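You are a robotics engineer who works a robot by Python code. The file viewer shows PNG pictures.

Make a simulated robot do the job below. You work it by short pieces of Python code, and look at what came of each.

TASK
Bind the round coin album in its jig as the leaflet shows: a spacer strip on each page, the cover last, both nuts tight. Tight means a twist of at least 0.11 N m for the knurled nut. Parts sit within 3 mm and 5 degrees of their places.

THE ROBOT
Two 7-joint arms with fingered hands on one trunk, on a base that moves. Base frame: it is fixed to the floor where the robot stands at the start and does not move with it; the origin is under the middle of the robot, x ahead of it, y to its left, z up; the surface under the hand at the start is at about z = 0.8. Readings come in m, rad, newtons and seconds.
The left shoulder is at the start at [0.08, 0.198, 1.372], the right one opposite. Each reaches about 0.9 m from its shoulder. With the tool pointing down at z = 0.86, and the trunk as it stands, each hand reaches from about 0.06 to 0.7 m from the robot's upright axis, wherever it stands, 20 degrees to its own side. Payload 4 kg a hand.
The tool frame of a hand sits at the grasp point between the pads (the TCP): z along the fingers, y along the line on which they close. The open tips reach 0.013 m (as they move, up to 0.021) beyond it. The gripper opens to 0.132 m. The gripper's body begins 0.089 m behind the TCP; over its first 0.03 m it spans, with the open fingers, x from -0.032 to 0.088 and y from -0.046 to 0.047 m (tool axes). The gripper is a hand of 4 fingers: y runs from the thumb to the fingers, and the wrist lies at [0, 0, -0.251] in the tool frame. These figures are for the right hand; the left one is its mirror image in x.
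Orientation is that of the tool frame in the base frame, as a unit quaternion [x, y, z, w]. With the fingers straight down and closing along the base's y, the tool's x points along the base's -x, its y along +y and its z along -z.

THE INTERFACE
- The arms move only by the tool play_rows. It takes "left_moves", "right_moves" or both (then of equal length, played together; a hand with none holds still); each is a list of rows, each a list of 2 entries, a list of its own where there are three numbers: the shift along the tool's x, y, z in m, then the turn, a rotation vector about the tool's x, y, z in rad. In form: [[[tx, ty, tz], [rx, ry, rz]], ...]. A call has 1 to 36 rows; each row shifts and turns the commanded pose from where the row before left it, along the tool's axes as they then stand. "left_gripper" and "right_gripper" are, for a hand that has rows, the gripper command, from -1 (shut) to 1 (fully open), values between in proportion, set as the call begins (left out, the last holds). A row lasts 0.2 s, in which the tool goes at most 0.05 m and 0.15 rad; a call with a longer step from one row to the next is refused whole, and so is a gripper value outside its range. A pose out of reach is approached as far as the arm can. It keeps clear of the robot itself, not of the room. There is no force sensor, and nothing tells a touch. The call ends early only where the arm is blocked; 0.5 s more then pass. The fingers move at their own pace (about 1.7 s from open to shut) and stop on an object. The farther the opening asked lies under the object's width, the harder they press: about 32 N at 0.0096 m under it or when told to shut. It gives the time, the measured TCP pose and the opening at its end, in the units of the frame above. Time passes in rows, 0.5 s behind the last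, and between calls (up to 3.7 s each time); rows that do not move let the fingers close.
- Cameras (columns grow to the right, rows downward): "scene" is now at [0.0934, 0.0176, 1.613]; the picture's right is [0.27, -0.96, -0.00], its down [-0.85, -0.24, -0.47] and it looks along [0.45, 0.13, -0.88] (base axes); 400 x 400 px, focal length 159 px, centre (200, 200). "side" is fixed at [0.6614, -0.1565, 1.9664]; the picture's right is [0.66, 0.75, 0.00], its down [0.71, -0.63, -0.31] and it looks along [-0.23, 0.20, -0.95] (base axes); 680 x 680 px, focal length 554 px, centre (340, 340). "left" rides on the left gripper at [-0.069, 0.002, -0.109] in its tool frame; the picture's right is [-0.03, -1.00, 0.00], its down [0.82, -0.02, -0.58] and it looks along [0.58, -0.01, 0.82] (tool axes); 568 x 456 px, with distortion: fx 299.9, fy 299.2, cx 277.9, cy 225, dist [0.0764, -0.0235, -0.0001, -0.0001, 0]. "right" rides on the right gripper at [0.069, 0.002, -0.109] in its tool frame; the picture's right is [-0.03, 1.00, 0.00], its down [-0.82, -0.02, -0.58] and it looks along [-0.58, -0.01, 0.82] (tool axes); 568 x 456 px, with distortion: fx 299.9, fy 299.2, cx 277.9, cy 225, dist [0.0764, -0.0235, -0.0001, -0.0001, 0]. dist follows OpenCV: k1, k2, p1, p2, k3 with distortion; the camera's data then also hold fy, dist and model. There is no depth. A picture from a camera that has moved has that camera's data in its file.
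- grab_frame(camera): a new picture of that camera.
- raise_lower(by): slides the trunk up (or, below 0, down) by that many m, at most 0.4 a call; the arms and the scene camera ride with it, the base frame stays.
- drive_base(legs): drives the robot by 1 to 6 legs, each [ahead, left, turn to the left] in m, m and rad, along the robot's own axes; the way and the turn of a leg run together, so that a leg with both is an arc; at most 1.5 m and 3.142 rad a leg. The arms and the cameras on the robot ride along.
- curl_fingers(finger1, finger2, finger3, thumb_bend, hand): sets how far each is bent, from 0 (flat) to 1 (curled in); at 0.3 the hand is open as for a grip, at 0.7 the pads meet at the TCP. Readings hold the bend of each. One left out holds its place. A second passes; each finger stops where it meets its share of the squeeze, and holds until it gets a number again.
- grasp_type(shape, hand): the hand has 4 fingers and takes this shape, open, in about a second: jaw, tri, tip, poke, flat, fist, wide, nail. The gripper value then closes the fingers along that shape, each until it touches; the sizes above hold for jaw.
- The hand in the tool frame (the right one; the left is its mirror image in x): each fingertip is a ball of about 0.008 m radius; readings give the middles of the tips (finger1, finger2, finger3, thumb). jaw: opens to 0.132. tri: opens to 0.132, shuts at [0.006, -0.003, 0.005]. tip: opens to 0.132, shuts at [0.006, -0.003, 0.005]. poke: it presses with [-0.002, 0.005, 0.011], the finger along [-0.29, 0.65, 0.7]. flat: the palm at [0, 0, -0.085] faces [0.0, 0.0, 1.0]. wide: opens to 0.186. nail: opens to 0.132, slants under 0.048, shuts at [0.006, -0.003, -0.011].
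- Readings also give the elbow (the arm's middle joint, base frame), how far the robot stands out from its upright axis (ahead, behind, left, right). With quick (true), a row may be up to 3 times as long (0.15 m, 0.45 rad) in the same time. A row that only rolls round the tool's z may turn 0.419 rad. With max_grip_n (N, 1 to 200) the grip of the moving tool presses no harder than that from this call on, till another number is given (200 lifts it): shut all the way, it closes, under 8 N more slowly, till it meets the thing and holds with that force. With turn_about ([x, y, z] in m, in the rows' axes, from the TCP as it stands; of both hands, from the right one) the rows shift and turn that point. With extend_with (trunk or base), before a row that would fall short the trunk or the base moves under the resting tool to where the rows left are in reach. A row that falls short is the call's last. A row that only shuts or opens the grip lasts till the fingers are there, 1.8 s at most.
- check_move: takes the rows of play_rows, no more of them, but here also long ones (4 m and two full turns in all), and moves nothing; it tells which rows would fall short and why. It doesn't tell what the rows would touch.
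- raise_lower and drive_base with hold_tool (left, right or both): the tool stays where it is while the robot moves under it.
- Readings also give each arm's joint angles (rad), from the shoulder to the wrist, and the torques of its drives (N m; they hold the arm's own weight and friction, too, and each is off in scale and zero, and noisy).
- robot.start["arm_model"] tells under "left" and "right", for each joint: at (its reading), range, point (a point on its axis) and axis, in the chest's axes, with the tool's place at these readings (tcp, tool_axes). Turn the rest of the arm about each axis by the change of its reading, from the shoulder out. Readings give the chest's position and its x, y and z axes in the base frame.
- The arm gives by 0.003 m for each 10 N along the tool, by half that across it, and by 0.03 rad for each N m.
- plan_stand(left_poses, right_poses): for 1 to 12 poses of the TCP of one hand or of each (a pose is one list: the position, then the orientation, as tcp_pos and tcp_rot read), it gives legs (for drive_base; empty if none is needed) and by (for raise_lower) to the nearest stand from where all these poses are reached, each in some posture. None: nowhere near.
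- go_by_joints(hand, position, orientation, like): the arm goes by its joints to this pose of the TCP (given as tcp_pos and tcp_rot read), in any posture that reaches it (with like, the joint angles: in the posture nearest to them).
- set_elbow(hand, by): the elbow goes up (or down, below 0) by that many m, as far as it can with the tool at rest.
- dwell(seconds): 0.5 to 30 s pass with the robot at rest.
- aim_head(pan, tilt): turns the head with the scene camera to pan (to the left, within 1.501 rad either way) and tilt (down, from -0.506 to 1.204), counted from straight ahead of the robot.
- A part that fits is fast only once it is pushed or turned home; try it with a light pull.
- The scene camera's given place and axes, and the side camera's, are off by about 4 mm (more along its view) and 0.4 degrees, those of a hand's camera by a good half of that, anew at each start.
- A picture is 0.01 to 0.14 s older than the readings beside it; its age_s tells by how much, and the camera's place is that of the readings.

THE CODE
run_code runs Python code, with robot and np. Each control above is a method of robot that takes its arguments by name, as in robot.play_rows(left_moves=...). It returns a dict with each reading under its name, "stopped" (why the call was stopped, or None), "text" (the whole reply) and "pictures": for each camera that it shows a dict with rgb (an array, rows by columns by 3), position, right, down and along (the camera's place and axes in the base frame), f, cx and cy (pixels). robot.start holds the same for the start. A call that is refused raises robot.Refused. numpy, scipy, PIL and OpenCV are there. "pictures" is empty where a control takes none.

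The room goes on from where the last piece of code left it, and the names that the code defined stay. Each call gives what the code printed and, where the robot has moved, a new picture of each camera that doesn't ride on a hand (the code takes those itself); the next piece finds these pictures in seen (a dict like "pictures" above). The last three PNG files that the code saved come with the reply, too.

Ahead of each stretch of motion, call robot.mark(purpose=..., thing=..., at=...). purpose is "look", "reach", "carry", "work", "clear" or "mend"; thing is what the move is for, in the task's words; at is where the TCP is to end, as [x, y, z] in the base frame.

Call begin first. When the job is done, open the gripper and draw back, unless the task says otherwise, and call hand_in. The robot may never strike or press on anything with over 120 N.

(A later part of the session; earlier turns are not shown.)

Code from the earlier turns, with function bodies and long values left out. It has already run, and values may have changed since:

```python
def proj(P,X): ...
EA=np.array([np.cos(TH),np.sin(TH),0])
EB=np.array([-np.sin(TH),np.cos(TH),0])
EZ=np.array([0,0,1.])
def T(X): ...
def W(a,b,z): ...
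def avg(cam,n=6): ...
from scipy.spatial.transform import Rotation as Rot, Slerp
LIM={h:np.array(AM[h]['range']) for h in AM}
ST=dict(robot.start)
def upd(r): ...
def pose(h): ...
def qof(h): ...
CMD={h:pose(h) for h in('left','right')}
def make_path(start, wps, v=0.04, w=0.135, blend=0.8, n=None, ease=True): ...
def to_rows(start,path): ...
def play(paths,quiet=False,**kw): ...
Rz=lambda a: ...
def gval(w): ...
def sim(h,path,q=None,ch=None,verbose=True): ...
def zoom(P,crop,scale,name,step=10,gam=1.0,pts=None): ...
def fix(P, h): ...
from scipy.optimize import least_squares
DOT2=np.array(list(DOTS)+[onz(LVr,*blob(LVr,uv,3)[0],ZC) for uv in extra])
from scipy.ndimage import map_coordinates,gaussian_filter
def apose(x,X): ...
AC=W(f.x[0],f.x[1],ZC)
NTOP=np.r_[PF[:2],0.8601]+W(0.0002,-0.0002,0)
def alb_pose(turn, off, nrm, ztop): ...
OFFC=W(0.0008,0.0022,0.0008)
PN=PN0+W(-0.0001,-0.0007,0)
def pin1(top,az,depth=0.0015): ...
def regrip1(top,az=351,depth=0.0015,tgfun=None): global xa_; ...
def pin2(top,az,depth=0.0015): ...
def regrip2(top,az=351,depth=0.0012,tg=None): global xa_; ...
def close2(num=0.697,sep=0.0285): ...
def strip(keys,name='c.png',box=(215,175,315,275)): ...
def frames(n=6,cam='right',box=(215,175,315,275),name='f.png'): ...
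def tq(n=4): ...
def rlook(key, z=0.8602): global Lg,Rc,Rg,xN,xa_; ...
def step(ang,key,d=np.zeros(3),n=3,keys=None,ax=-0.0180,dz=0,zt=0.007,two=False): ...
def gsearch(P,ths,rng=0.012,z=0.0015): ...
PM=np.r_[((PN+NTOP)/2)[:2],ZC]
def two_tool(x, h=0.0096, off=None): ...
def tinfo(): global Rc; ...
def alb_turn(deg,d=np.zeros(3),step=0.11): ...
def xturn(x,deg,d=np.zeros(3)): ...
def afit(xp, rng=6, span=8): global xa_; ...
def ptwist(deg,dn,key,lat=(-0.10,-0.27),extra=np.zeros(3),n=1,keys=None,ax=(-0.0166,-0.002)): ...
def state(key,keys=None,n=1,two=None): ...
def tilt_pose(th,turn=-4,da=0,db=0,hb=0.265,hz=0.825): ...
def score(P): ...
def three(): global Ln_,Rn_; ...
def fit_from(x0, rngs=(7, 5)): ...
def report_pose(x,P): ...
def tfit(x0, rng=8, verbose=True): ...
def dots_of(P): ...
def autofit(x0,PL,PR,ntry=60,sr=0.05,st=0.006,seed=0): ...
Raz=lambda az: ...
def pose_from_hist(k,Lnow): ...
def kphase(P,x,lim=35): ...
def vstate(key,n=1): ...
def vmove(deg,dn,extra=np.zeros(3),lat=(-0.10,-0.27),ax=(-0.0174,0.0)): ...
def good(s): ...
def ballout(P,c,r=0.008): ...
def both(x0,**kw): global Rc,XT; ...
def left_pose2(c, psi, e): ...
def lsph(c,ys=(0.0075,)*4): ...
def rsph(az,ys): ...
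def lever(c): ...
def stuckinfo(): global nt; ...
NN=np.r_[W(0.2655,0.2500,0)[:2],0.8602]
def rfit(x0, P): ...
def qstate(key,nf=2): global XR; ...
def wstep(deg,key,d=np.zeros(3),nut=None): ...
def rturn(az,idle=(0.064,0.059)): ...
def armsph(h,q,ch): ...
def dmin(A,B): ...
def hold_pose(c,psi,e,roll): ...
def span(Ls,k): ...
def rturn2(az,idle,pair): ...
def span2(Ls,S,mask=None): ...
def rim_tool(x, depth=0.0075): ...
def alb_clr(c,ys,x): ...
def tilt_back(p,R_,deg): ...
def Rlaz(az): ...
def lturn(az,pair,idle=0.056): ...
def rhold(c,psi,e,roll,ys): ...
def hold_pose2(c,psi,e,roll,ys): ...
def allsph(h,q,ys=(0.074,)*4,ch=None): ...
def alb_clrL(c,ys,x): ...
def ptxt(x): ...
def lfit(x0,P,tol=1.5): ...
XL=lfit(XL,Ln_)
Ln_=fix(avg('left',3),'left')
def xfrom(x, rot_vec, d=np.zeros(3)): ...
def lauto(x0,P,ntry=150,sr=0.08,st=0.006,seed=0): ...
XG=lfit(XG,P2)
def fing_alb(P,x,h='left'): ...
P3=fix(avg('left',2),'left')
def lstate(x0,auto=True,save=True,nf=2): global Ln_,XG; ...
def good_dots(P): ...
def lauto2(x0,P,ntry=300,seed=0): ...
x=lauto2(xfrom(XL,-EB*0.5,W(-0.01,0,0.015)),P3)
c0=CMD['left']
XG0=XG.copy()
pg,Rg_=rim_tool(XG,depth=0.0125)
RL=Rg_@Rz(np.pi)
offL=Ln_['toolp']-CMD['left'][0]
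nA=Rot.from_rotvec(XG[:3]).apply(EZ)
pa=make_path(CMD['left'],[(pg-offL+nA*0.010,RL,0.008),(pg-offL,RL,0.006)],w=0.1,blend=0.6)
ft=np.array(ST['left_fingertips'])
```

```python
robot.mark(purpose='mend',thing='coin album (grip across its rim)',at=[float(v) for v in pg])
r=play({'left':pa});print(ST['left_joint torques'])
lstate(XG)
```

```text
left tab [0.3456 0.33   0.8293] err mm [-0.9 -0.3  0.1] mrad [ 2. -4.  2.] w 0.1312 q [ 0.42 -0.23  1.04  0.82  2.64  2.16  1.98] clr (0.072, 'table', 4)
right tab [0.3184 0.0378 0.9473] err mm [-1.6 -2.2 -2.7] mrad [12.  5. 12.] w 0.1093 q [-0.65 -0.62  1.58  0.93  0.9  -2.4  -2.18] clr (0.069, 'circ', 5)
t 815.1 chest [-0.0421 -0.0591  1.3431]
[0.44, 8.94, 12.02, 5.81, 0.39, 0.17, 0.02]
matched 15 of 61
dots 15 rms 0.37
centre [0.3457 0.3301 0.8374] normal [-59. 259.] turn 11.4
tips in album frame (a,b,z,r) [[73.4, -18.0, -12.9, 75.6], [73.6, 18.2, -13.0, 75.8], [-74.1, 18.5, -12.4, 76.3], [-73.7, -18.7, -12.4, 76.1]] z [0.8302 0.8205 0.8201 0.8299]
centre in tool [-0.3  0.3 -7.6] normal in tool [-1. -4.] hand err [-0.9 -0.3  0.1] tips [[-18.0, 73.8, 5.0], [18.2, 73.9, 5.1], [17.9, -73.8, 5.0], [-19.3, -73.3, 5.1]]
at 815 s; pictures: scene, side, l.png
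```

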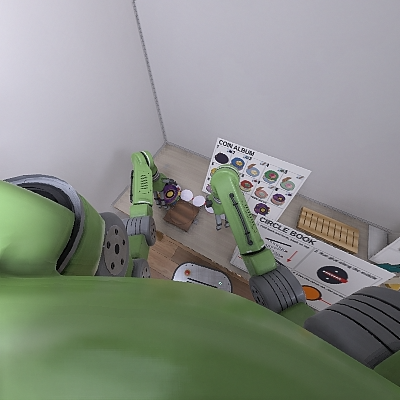

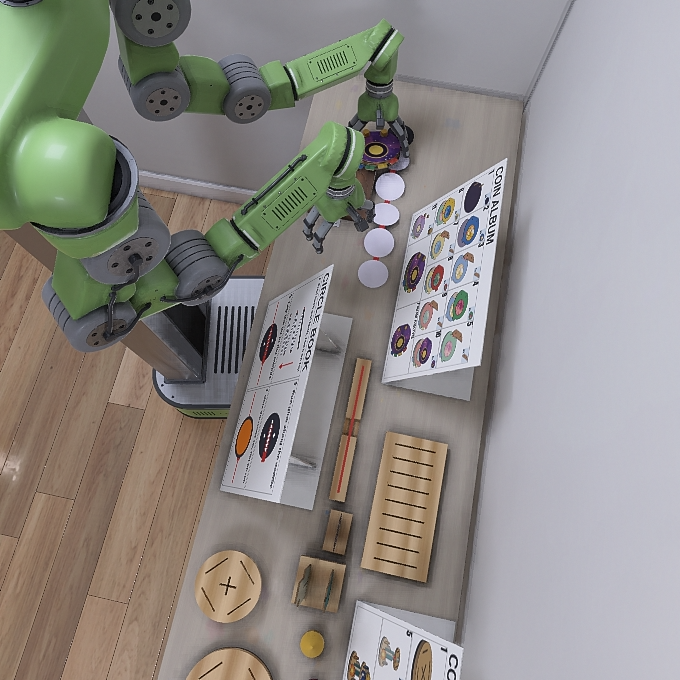

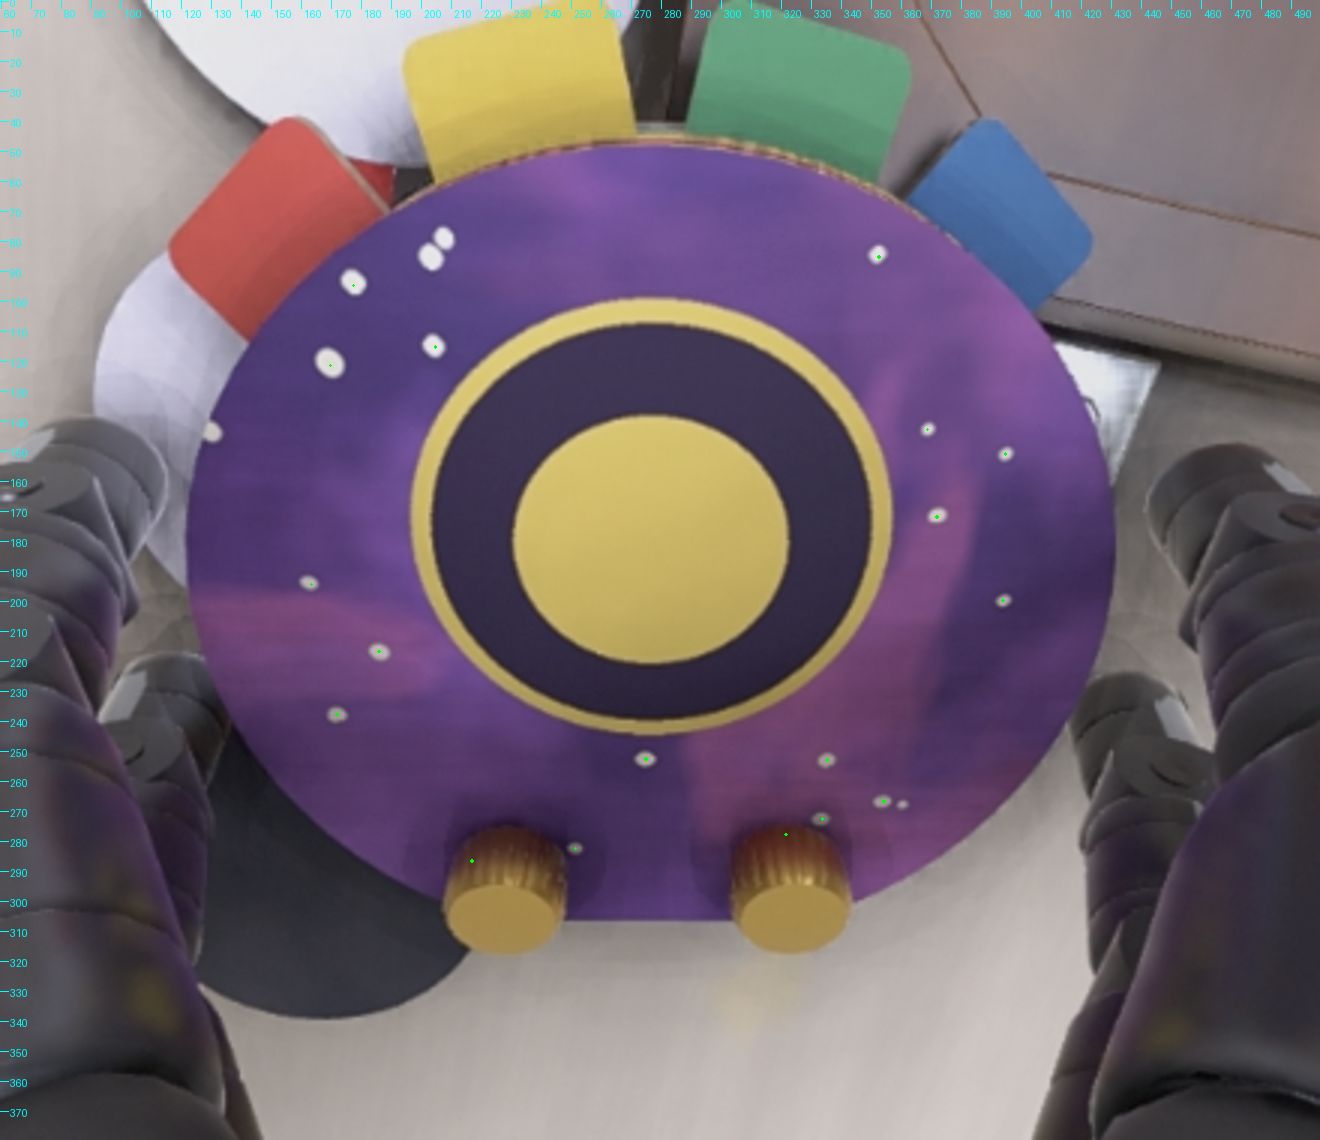

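```python
r=play({'left':[CMD['left']]},left_gripper=gval(0.111),max_grip_n=6,quiet=True);print(ST['time'],ST['left_grip_width'],ST['left_bend'])
lstate(XG,nf=1)
```

```text
816.8 0.1105 [0.36, 0.37, 0.37, 0.37]
matched 14 of 53
dots 15 rms 0.43
centre [0.3449 0.3264 0.8393] normal [-73. 282.] turn 15.8
tips in album frame (a,b,z,r) [[63.5, -17.9, -14.1, 66.0], [64.4, 18.6, -13.2, 67.0], [-59.5, 28.4, -11.5, 66.0], [-64.6, -8.5, -11.9, 65.2]] z [0.8306 0.8208 0.8205 0.8309]
centre in tool [-5.4 -0.5 -7. ] normal in tool [ 29. -15.] hand err [-0.4 -0.3  1.5] tips [[-18.5, 64.5, 5.8], [17.9, 62.4, 6.0], [17.8, -61.9, 6.1], [-19.4, -64.0, 5.5]]
at 817 s; pictures: scene, side, l.png
```

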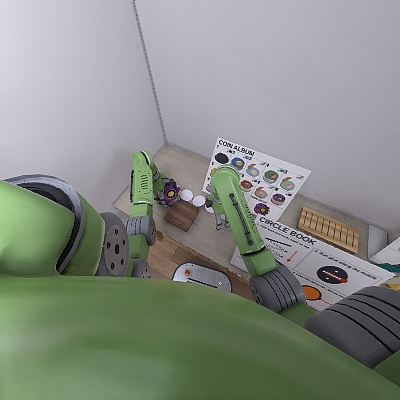

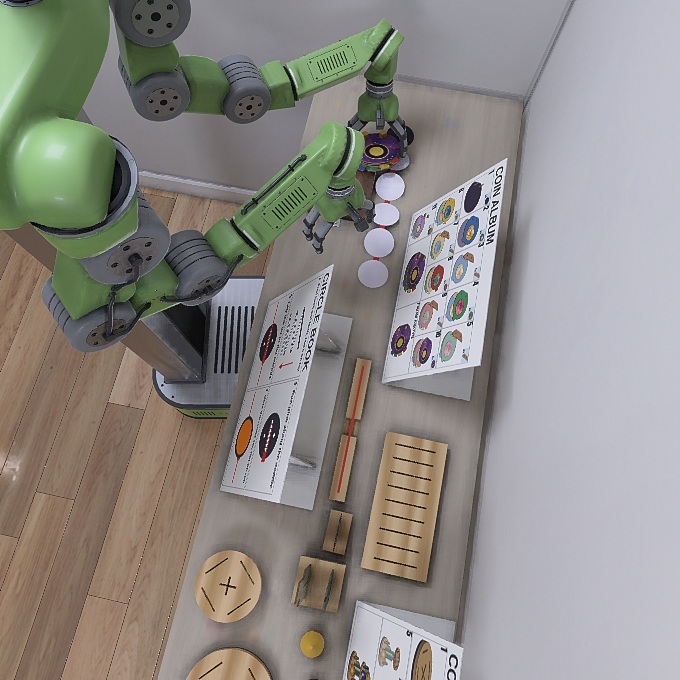

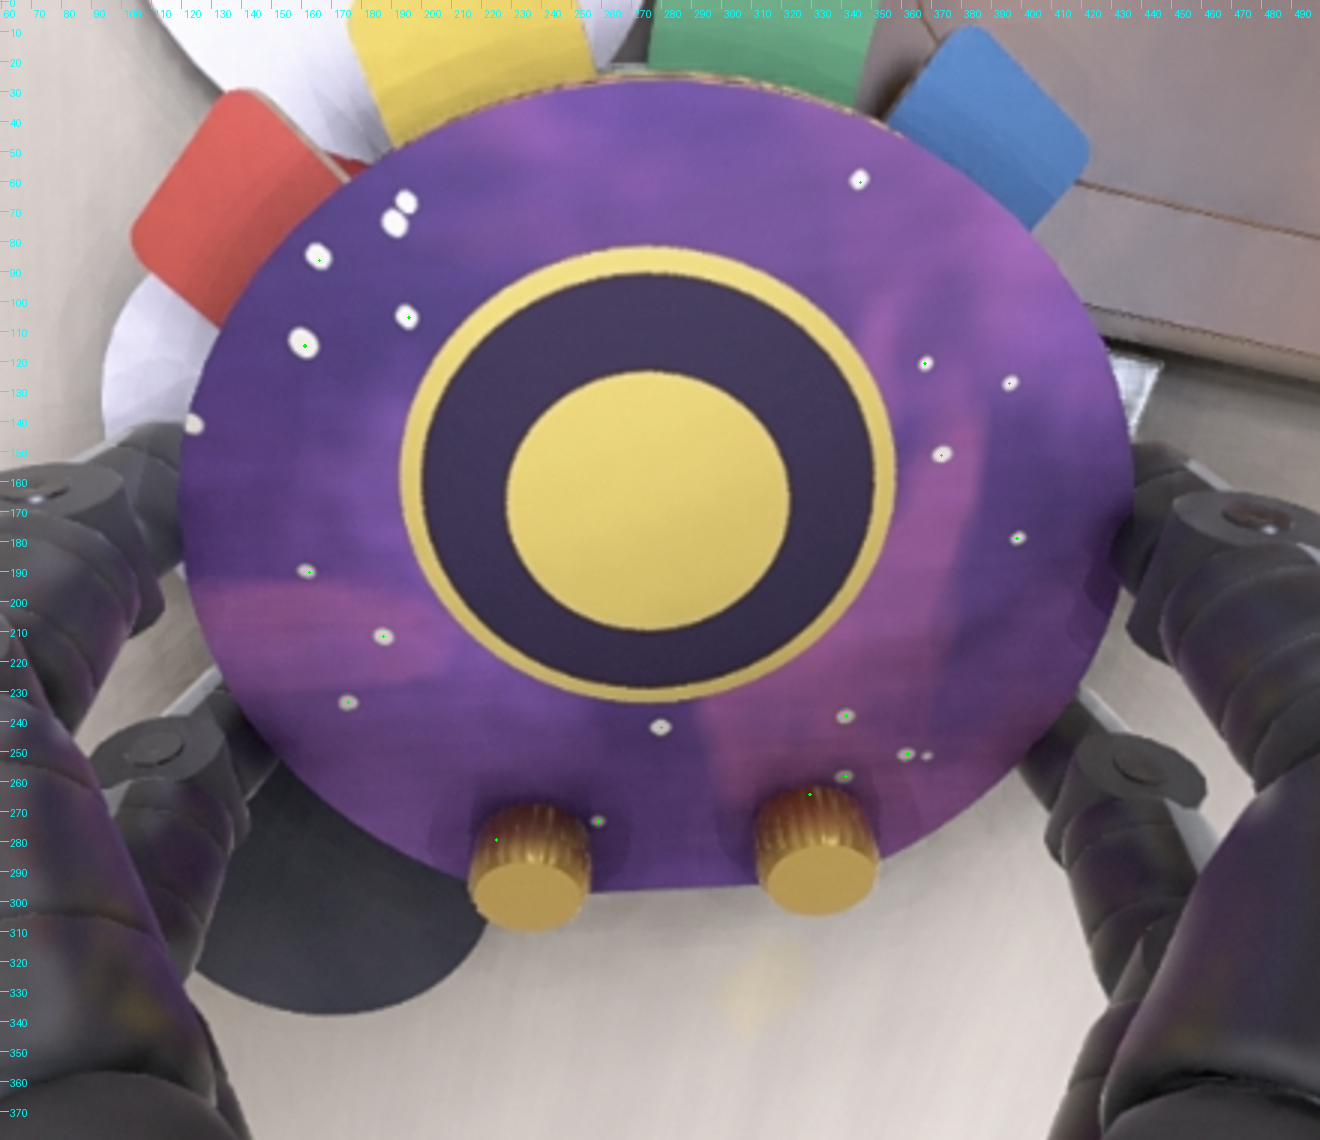

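```python
r=upd(robot.dwell(seconds=0.5));print(ST['time'],ST['left_grip_width'],ST['left_bend'],ST['left_joint torques'])
lstate(XG,nf=1)
```

```text
817.6 0.1104 [0.36, 0.37, 0.37, 0.37] [0.75, 9.79, 12.33, 5.87, 0.34, 0.23, 0.02]
matched 13 of 53
dots 14 rms 0.37
centre [0.345  0.3278 0.8391] normal [-51. 266.] turn 18.4
tips in album frame (a,b,z,r) [[62.2, -22.8, -13.4, 66.2], [65.4, 13.8, -11.7, 66.8], [-59.6, 29.9, -13.3, 66.6], [-65.3, -6.9, -13.4, 65.7]] z [0.83   0.8218 0.8205 0.8304]
centre in tool [-3.9 -0.1 -7.7] normal in tool [7. 2.] hand err [-0.5 -0.6  1.2] tips [[-18.5, 64.5, 5.8], [18.2, 62.9, 4.3], [17.8, -63.1, 5.6], [-19.4, -64.0, 5.5]]
at 818 s; pictures: scene, side, l.png
```

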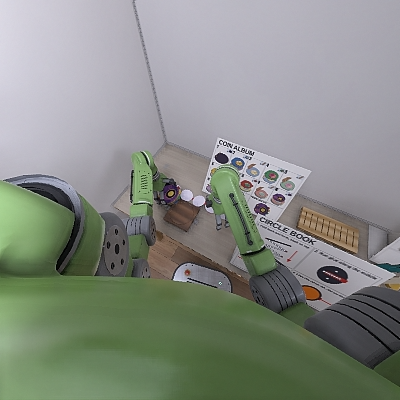

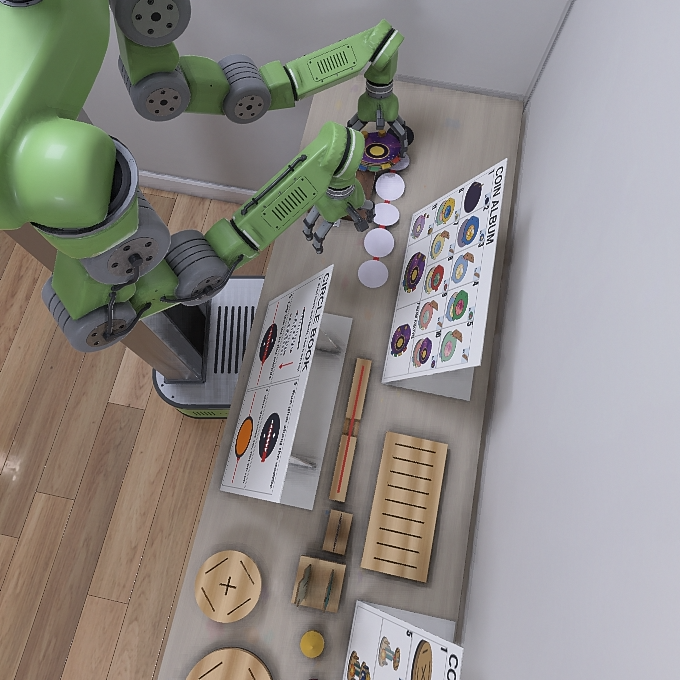

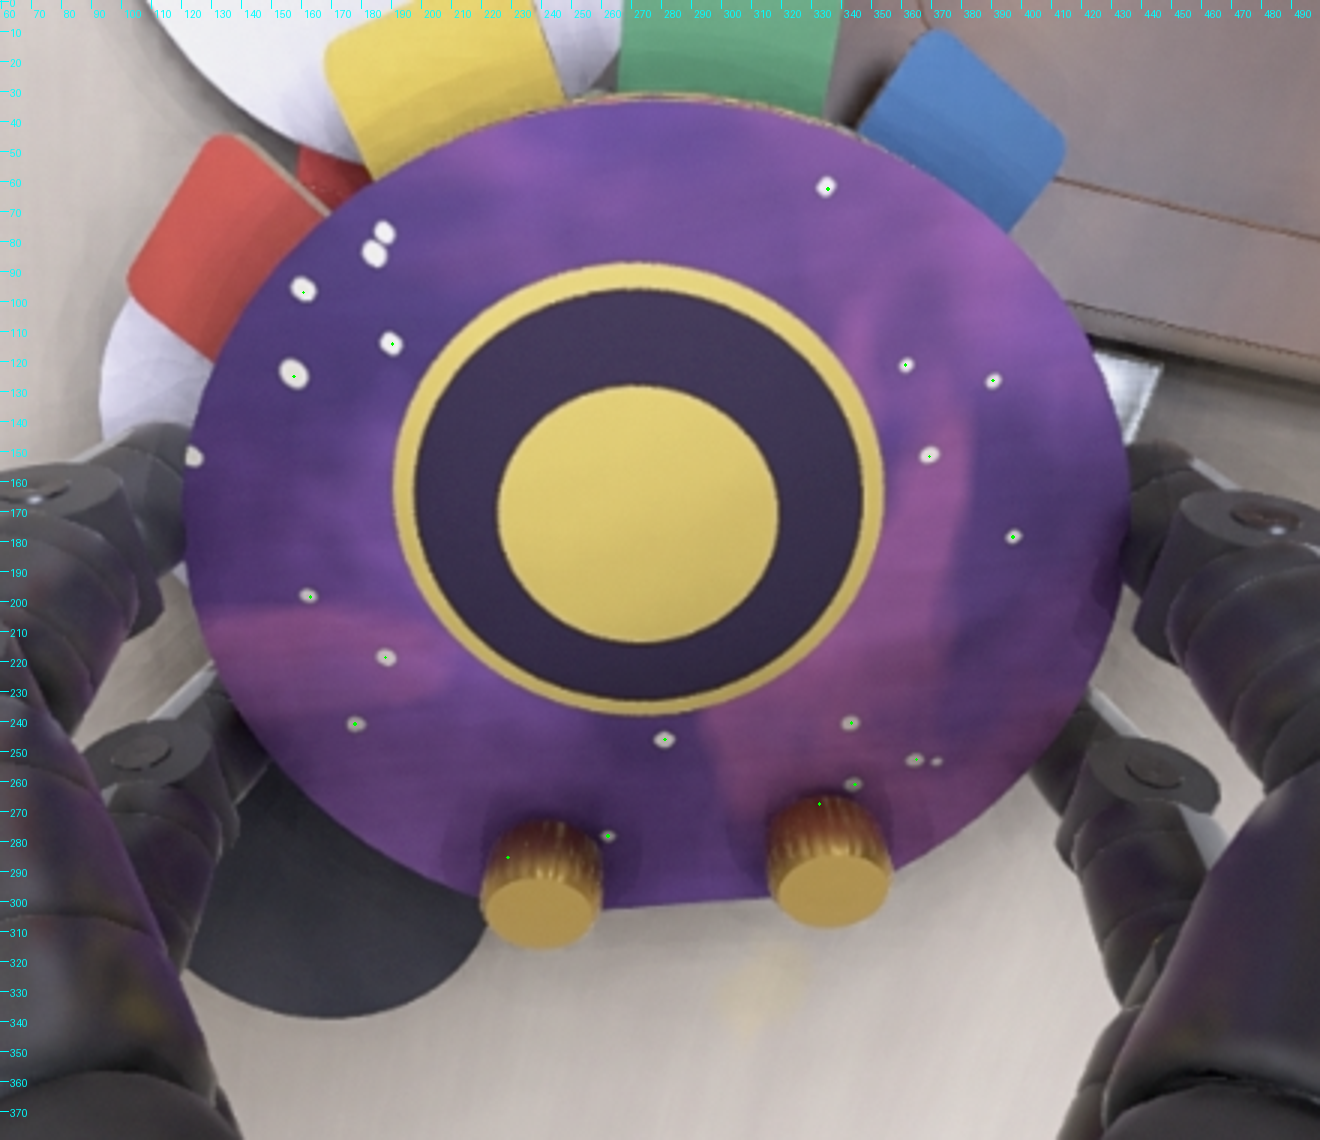

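```python
c0=CMD['left'];pa=[c0]*3+[(c0[0]+EZ*z,c0[1]) for z in (0.002,0.005,0.008)]
robot.mark(purpose='mend',thing='coin album (lift)',at=[float(v) for v in pa[-1][0]])
r=play({'left':pa},left_gripper=gval(0.104),max_grip_n=6,quiet=True);print(ST['time'],ST['left_grip_width'],ST['left_bend'],ST['left_joint torques'])
lstate([xfrom(XG,np.zeros(3),EZ*0.008),XG],nf=1)
```

```text
819.7 0.1014 [0.42, 0.42, 0.4, 0.38] [-0.6, 6.12, 8.52, 3.58, 0.37, 0.49, 0.03]
matched 15 of 46
dots 15 rms 0.31
centre [0.3514 0.3279 0.8381] normal [ 33. 243.] turn 18.3
tips in album frame (a,b,z,r) [[46.5, -22.4, 3.4, 51.6], [52.7, 12.7, 2.4, 54.2], [-56.1, 29.2, -7.1, 63.3], [-63.1, -7.3, -6.7, 63.5]] z [0.8412 0.8318 0.831  0.8401]
centre in tool [-2.5  3.3  4.7] normal in tool [-26.  90.] hand err [0.3 1.2 5.2] tips [[-17.8, 52.7, 6.1], [17.9, 53.6, 6.3], [18.1, -56.9, 5.8], [-19.0, -58.3, 6.2]]
at 820 s; pictures: scene, side, l.png
```

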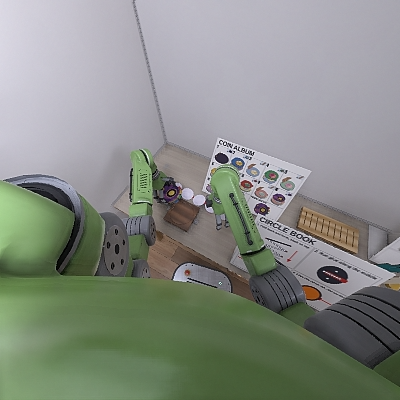

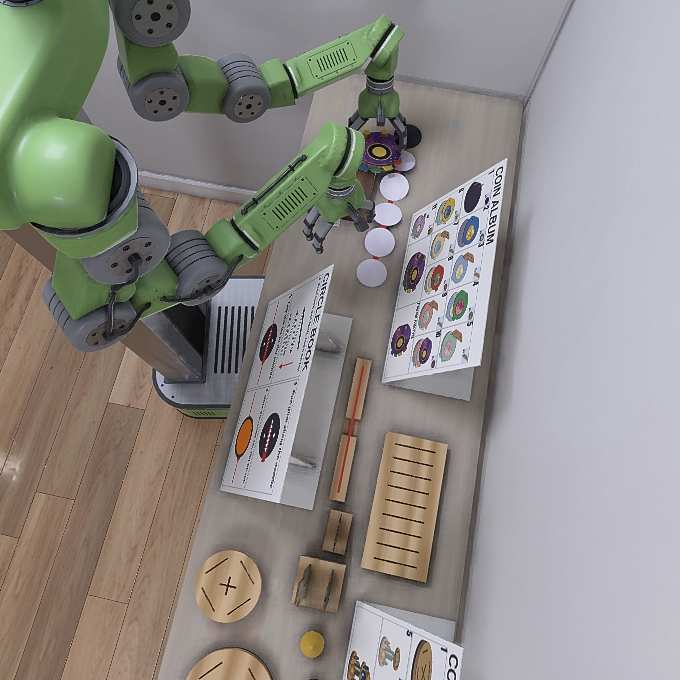

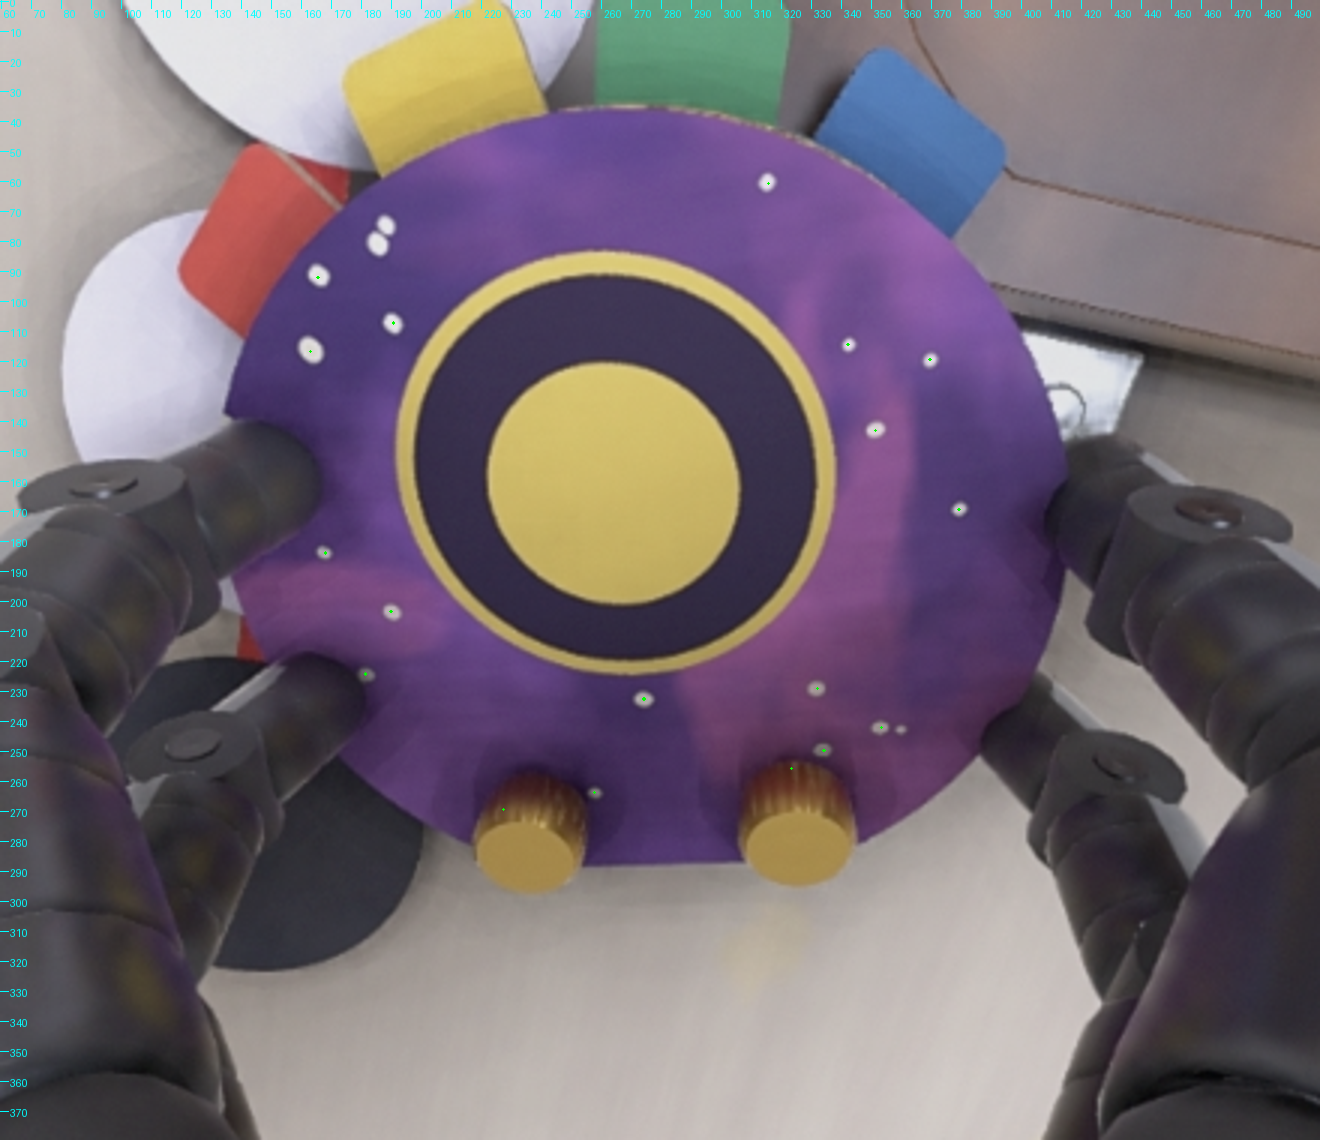

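```python
lstate(XG,nf=1,save=False)
c0=CMD['left'];pa=[(c0[0]+EZ*z,c0[1]) for z in (0.003,0.006,0.007)]
robot.mark(purpose='mend',thing='coin album (let go)',at=[float(v) for v in pa[-1][0]])
r=play({'left':pa},left_gripper=1.0);print(ST['left_bend'])
lstate(XG,nf=1)
```

```text
matched 14 of 59
dots 15 rms 0.34
centre [0.3553 0.3255 0.84  ] normal [153. 235.] turn 17.9
tips in album frame (a,b,z,r) [[41.1, -19.5, 4.9, 45.4], [48.0, 15.5, 2.9, 50.5], [-58.8, 32.9, -19.2, 67.4], [-66.4, -3.5, -17.8, 66.5]] z [0.839  0.8294 0.8289 0.8382]
centre in tool [-5.3  9.   1.3] normal in tool [-57. 205.] hand err [0.3 1.2 5.2] tips [[-17.8, 52.7, 6.1], [17.9, 53.6, 6.3], [18.1, -56.9, 5.8], [-19.0, -58.3, 6.2]]
left tab [0.3468 0.3293 0.8451] err mm [ 0.2 -1.1  0.9] mrad [ 0. -1. -0.] w 0.1305 q [ 0.42 -0.25  1.09  0.83  2.61  2.21  1.96] clr (0.086, 'table', 4)
right tab [0.3187 0.0367 0.9477] err mm [-1.3 -3.3 -2.3] mrad [12.  5. 10.] w 0.1093 q [-0.65 -0.62  1.58  0.93  0.9  -2.4  -2.18] clr (0.069, 'circ', 5)
t 825.1 chest [-0.0422 -0.0585  1.3422]
[0.3, 0.3, 0.3, 0.31]
matched 14 of 48
dots 16 rms 0.41
centre [0.3534 0.3257 0.8374] normal [  9. 248.] turn 19.6
tips in album frame (a,b,z,r) [[64.0, -26.7, 8.2, 69.3], [69.9, 8.8, 7.5, 70.4], [-76.3, 33.3, -2.4, 83.2], [-82.0, -3.4, -1.0, 82.0]] z [0.8455 0.8361 0.8346 0.8449]
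centre in tool [-1.9  6.   8.1] normal in tool [-23.  62.] hand err [ 0.2 -1.1  0.9] tips [[-18.0, 73.9, 4.5], [18.0, 73.9, 4.4], [18.5, -74.6, 5.1], [-18.6, -74.2, 4.6]]
at 825 s; pictures: scene, side, l.png
```

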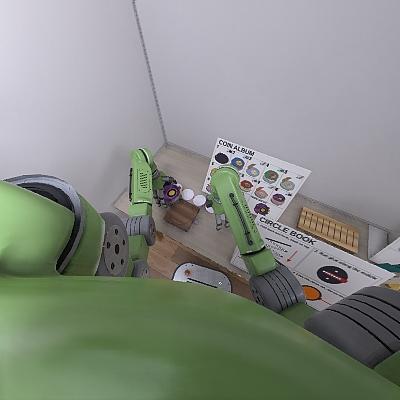

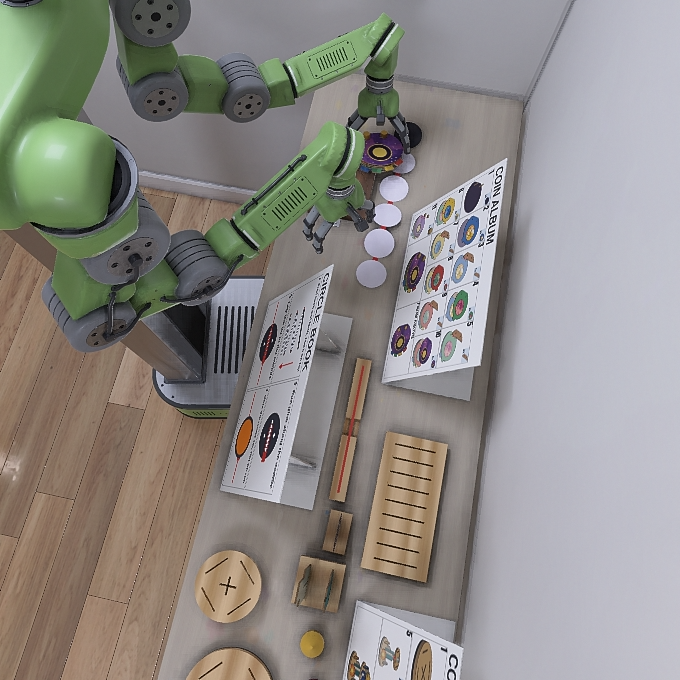

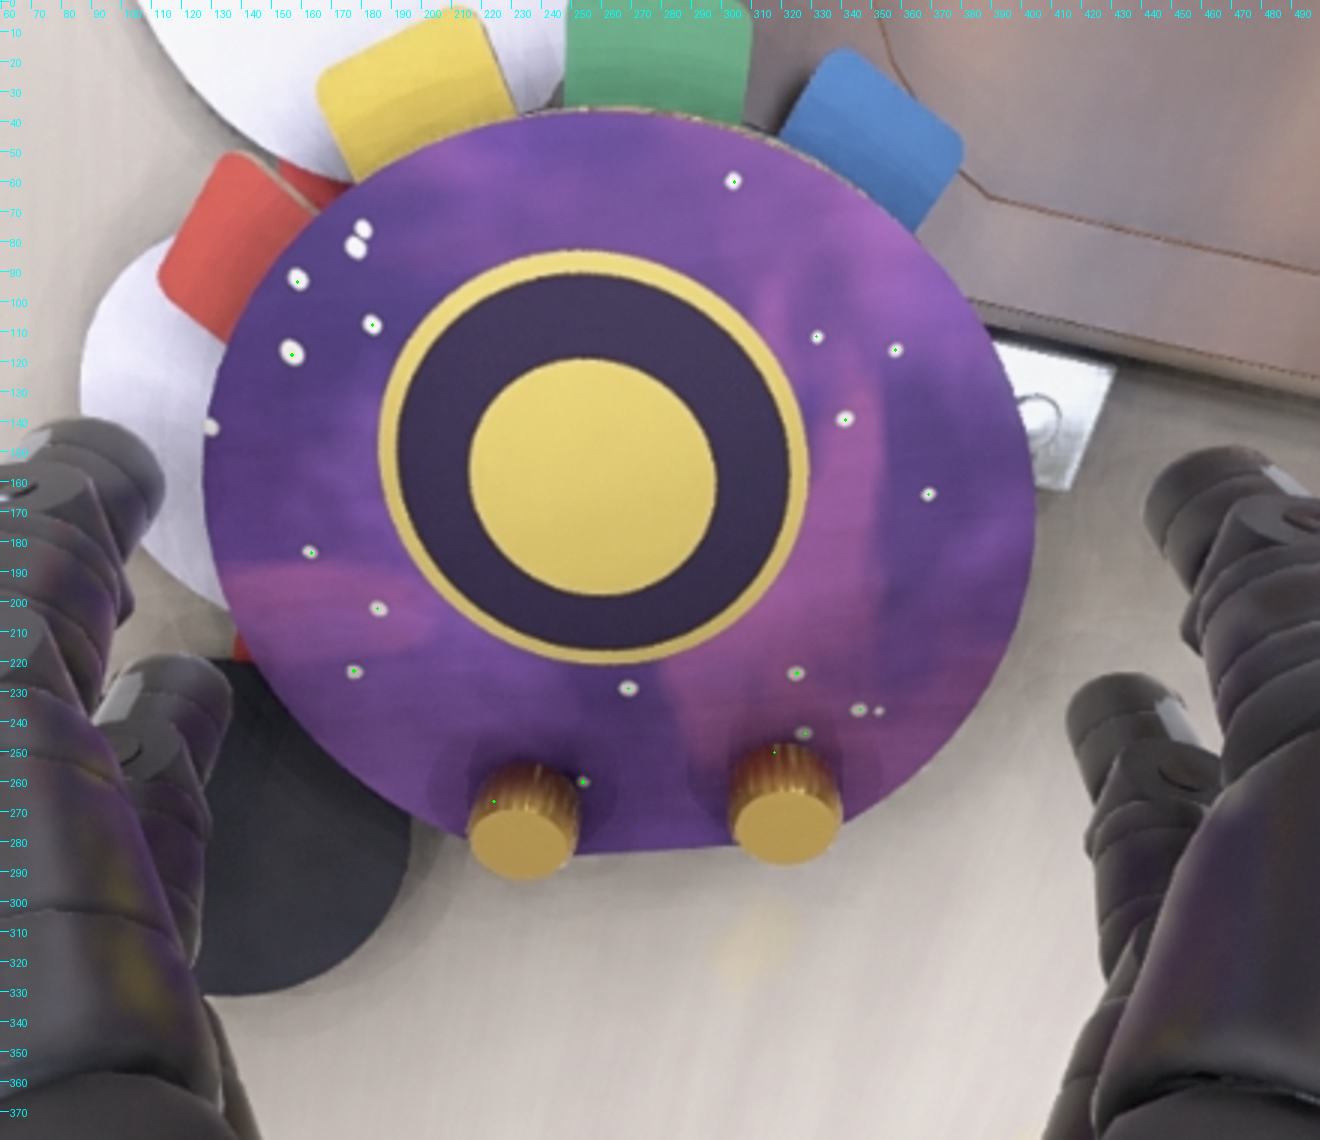

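```python
lstate(XG,auto=False,save=False,nf=3)
print('PM',T(PM),'PN',T(PN),'NN',T(NN),'NTOP',T(NTOP),'OFFC',T(OFFC),LIM['left'])
def twoL(x,h=0.0088):
    Ra=Rot.from_rotvec(x[:3]).as_matrix();n=Ra@EZ;e=np.r_[(NTOP-NN)[:2],0];e=Ra@(e/np.linalg.norm(e));R_=np.column_stack([e,np.cross(-n,e),-n])
    m=np.r_[((NN+NTOP)/2)[:2],AC[2]];return apose(x,m)+n*h-R_@np.array([0,0,0.0052]),R_
pg,RL=twoL(XG);nA=-RL[:,2];print(T(pg))
c0=CMD['left']
pa=make_path(c0,[(c0[0]+nA*0.022,c0[1],0.02),(pg+nA*0.016,RL)],w=0.14)
print(len(pa));qh,_,cc=sim('left',pa);print(np.round(cc,3))
qg=sim('left',[(pg,RL)],qh)[0]
XS=alb_pose(-2,(0,0),(3,0),0.8601);ps,RS=twoL(XS)
Xlev=alb_pose(15,(1000*(0.350-0.2876),1000*(0.318-0.2102)),(0,0),0.8601+0.005);pl,Rl=twoL(Xlev)
pc=make_path((pg,RL),[(pl,Rl,0.01),(ps+EZ*0.005,RS,0.025),(ps,RS,0.003)]);qs,_,cc=sim('left',pc,qg);print(np.round(cc,3))
print('to right arm',dmin(allsph('left',qs,(0.017,)*4),allsph('right',qof('right'))))
print(robot.check_move(left_moves=to_rows(c0,pa+[(pg,RL)]+pc))['text'])
```

```text
dots 16 rms 0.34
centre [0.3533 0.3257 0.8372] normal [  9. 243.] turn 19.5
tips in album frame (a,b,z,r) [[64.0, -26.7, 8.4, 69.4], [69.9, 8.8, 7.5, 70.4], [-76.3, 33.1, -2.3, 83.2], [-81.9, -3.5, -0.7, 82.0]] z [0.8455 0.8361 0.8346 0.8449]
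centre in tool [-1.8  6.   8.3] normal in tool [-28.  61.] hand err [ 0.2 -1.1  0.9] tips [[-18.0, 73.9, 4.5], [18.0, 73.9, 4.4], [18.5, -74.6, 5.1], [-18.6, -74.2, 4.6]]
PM [0.2872 0.2495 0.8488] PN [0.2652 0.2493 0.856 ] NN [0.2655 0.25   0.8602] NTOP [0.3093 0.2498 0.8601] OFFC [0.0008 0.0022 0.0008] [[-1.8675  1.8675]
 [-1.1519  2.1642]
 [-0.4538  1.6581]
 [ 0.0349  2.5656]
 [-2.8623  2.8623]
 [-2.8623  2.8623]
 [-3.002   3.002 ]]
[0.3396 0.3653 0.8419]
14
left rows 14 worst (0.088, 'table', 4, 0) col 0.029 0 ikerr 0.0002 q [ 0.47 -0.15  1.24  0.52  2.56  2.19  0.49]
[0.029 0.029 0.029 0.031 0.032 0.034 0.035 0.037 0.038 0.04  0.041 0.042 0.043 0.043]
left rows 1 worst (0.083, 'table', 4, 0) col 0.043 0 ikerr 0.0000 q [ 0.46 -0.15  1.19  0.53  2.59  2.14  0.52]
left rows 12 worst (0.085, 'table', 4, 0) col -0.015 6 ikerr 0.0001 q [ 0.12 -0.86  1.51  1.01  2.45  2.05  0.52]
[ 0.04   0.031  0.019  0.007 -0.004 -0.013 -0.015 -0.012 -0.009 -0.007 -0.007 -0.007]
to right arm 0.10022221180450386
every row is in reach
left fingertips at the last pose, as now bent (base frame): [[0.109, 0.302, 0.859], [0.139, 0.323, 0.859], [0.054, 0.445, 0.858], [0.025, 0.424, 0.858]]
at 825 s; pictures: scene, side
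```

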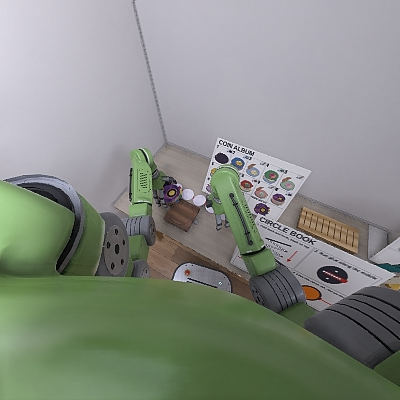

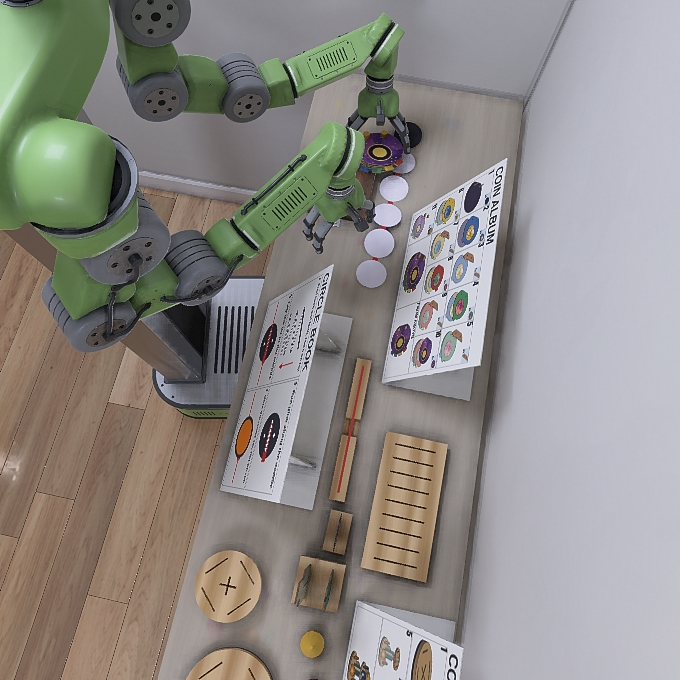

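```python
offL=Ln_['toolp']-CMD['left'][0];print(T(offL))
pa=make_path(c0,[(c0[0]+nA*0.022,c0[1],0.02),(pg+nA*0.016-offL,RL)],w=0.14)
print([alb_clrL((c[0]+offL,c[1]),(0.074,)*4,XG) for c in pa[:4]],[min(alb_clrL((c[0]+offL,c[1]),(y,)*4,XG) for y in(0.074,0.06,0.045,0.035,0.024)) for c in pa[3:]])
robot.mark(purpose='mend',thing='coin album (grip by both nuts)',at=[float(v) for v in pg])
r=play({'left':pa[:3]},quiet=True);assert not r['stopped']
r=play({'left':pa[3:]},left_gripper=gval(0.031),max_grip_n=8)
lstate(XG,nf=3)
def nuts_tool(P,x): return np.round(1000*(apose(x,np.array([NN,NTOP]))-P['toolp'])@P['toolR'],1).tolist()
print(nuts_tool(Ln_,XG))
```

```text
[ 0.     -0.0019  0.0006]
[np.float64(6.9), np.float64(14.4), np.float64(20.9), np.float64(21.9)] [np.float64(3.0), np.float64(3.3), np.float64(3.9), np.float64(6.9), np.float64(5.0), np.float64(4.6), np.float64(4.8), np.float64(5.6), np.float64(8.7), np.float64(11.5), np.float64(12.0)]
left tab [0.3395 0.3716 0.8565] err mm [-0.2  0.5 -0.3] mrad [-5. -4. -3.] w 0.0317 q [ 0.48 -0.14  1.2   0.54  2.56  2.2   0.48] clr (0.097, 'wallL', 31)
right tab [0.3187 0.0369 0.9476] err mm [-1.3 -3.1 -2.4] mrad [12.  5. 10.] w 0.1093 q [-0.65 -0.62  1.56  0.94  0.89 -2.38 -2.18] clr (0.069, 'circ', 5)
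t 828.8 chest [-0.041  -0.0593  1.3463]
matched 9 of 39
dots 9 rms 0.20
centre [0.3512 0.3274 0.8384] normal [  2. 249.] turn 19.4
tips in album frame (a,b,z,r) [[-17.4, 17.6, 25.0, 24.8], [18.0, 16.8, 24.0, 24.6], [17.8, 62.5, 24.3, 65.0], [-18.0, 63.1, 25.7, 65.6]] z [0.86   0.8562 0.8457 0.8501]
centre in tool [ 0.2 40.1 29.9] normal in tool [-6. -5.] hand err [-0.2  0.5 -0.3] tips [[-17.4, 22.4, 5.1], [18.0, 23.2, 5.9], [17.9, -22.5, 5.9], [-17.9, -23.1, 4.7]]
[[-21.9, 0.2, 18.9], [21.8, 0.4, 18.7]]
at 829 s; pictures: scene, side, l.png
```

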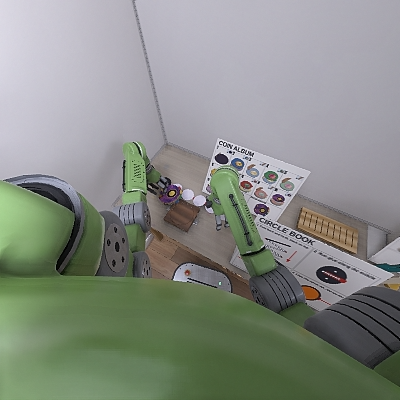

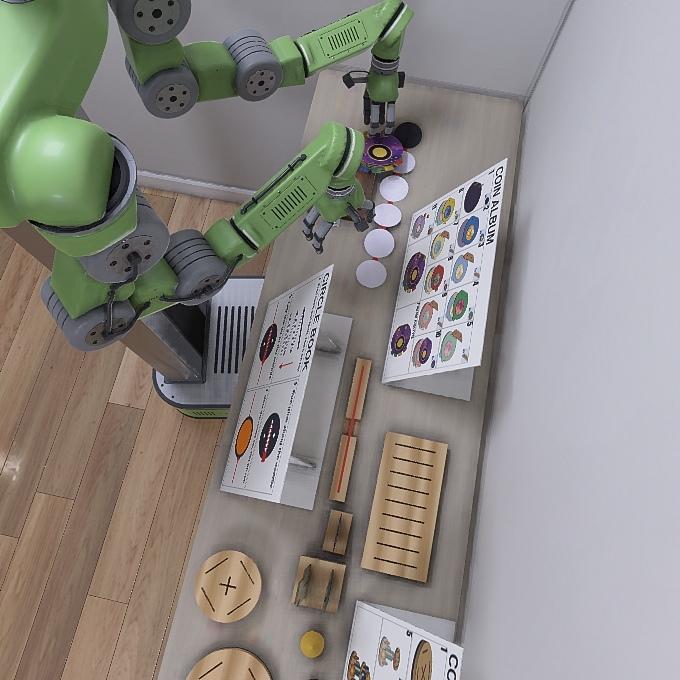

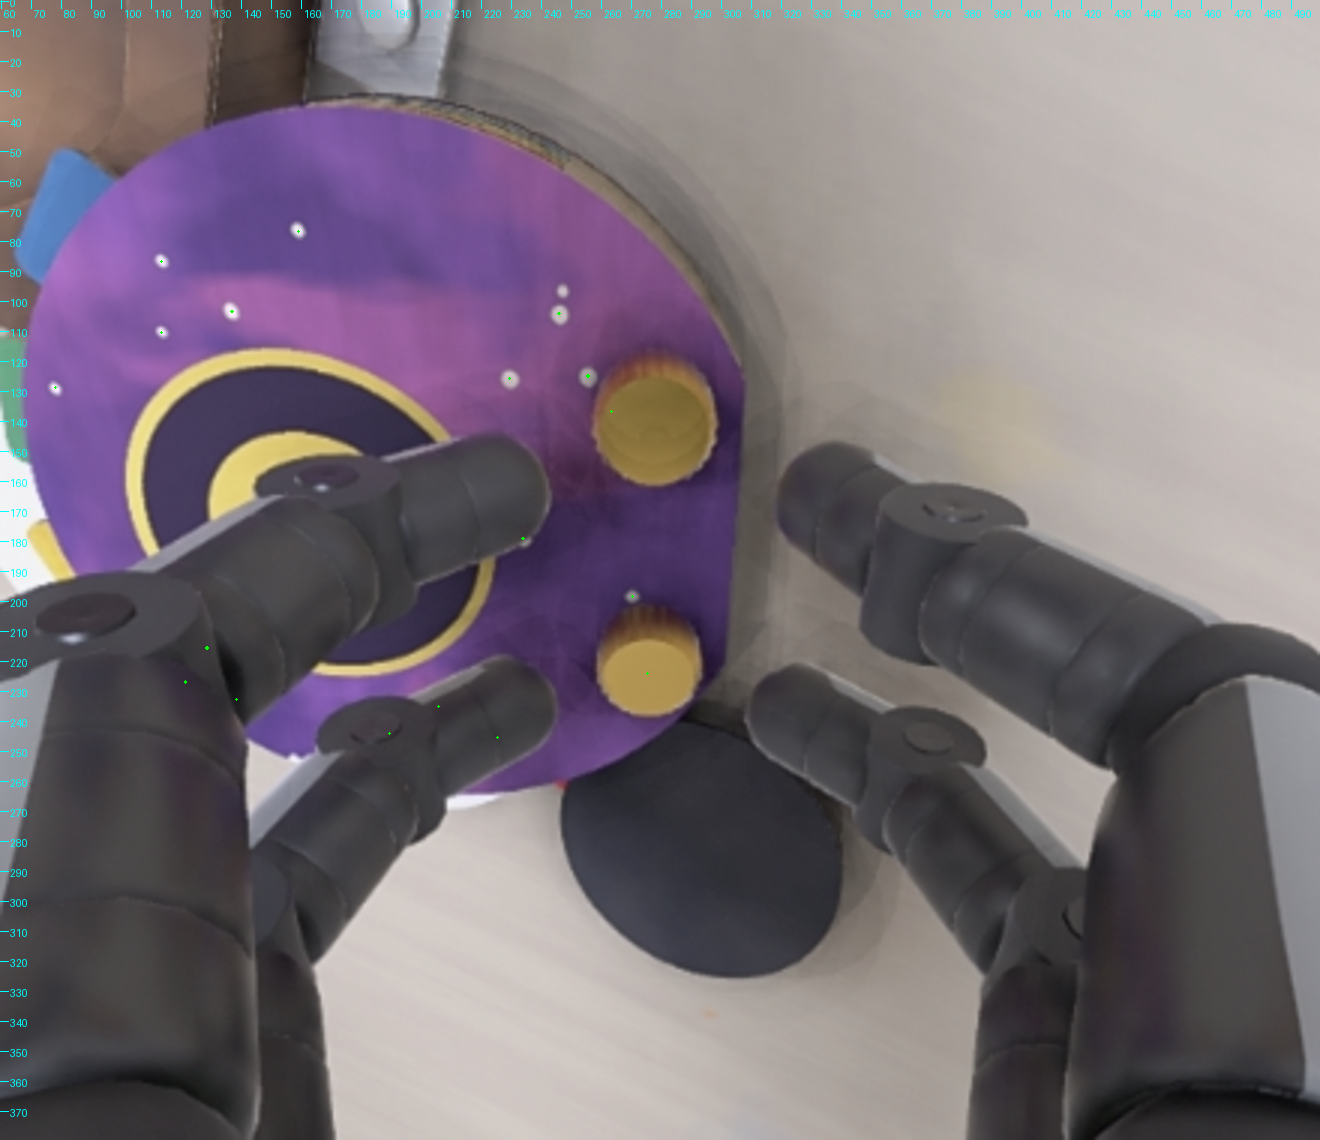

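```python
c0=CMD['left'];pa=[(c0[0]+c0[1]@np.array([0,0.0003*s,0.016*s]),c0[1]) for s in (0.2,0.55,0.85,1.0)]
r=play({'left':pa});print(ST['left_joint torques'])
lstate(XG,nf=3);print(nuts_tool(Ln_,XG))
a_=np.radians(np.arange(0,360,15));circ=0.009*(np.cos(a_)[:,None]*EA+np.sin(a_)[:,None]*EB)
ft=np.array(ST['left_fingertips'])
zoom(Ln_,(200,100,360,270),7,'l.png',pts=np.vstack([proj(Ln_,apose(XG,c+circ)) for c in (NN,NTOP)]+[proj(Ln_,Ln_['toolp']+ft@Ln_['toolR'].T),proj(Ln_,apose(XG,DOT2))]),gam=0.8)
```

```text
left tab [0.3397 0.3674 0.8426] err mm [0.1 0.4 1.2] mrad [-3. -3. -3.] w 0.0317 q [ 0.47 -0.14  1.15  0.56  2.58  2.15  0.51] clr (0.084, 'table', 4)
right tab [0.3188 0.0369 0.9476] err mm [-1.2 -3.1 -2.4] mrad [12.  5. 10.] w 0.1093 q [-0.65 -0.62  1.56  0.94  0.89 -2.38 -2.18] clr (0.069, 'circ', 5)
t 829.9 chest [-0.0408 -0.0592  1.3463]
[0.82, 10.31, 12.72, 5.73, 0.3, 0.14, -0.05]
matched 11 of 45
dots 11 rms 0.20
centre [0.3517 0.3271 0.8376] normal [  2. 250.] turn 19.6
tips in album frame (a,b,z,r) [[-17.1, 16.9, 9.3, 24.0], [18.3, 16.1, 8.3, 24.4], [18.2, 61.8, 8.4, 64.4], [-17.6, 62.4, 9.9, 64.8]] z [0.8442 0.8402 0.8297 0.8342]
centre in tool [-0.2 39.3 14.2] normal in tool [-8. -4.] hand err [0.1 0.4 1.2] tips [[-17.4, 22.4, 5.1], [18.0, 23.2, 5.9], [17.9, -22.5, 5.9], [-17.9, -23.1, 4.7]]
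[[-22.4, -0.6, 3.2], [21.4, -0.4, 2.9]]
at 830 s; pictures: scene, side, l.png
```

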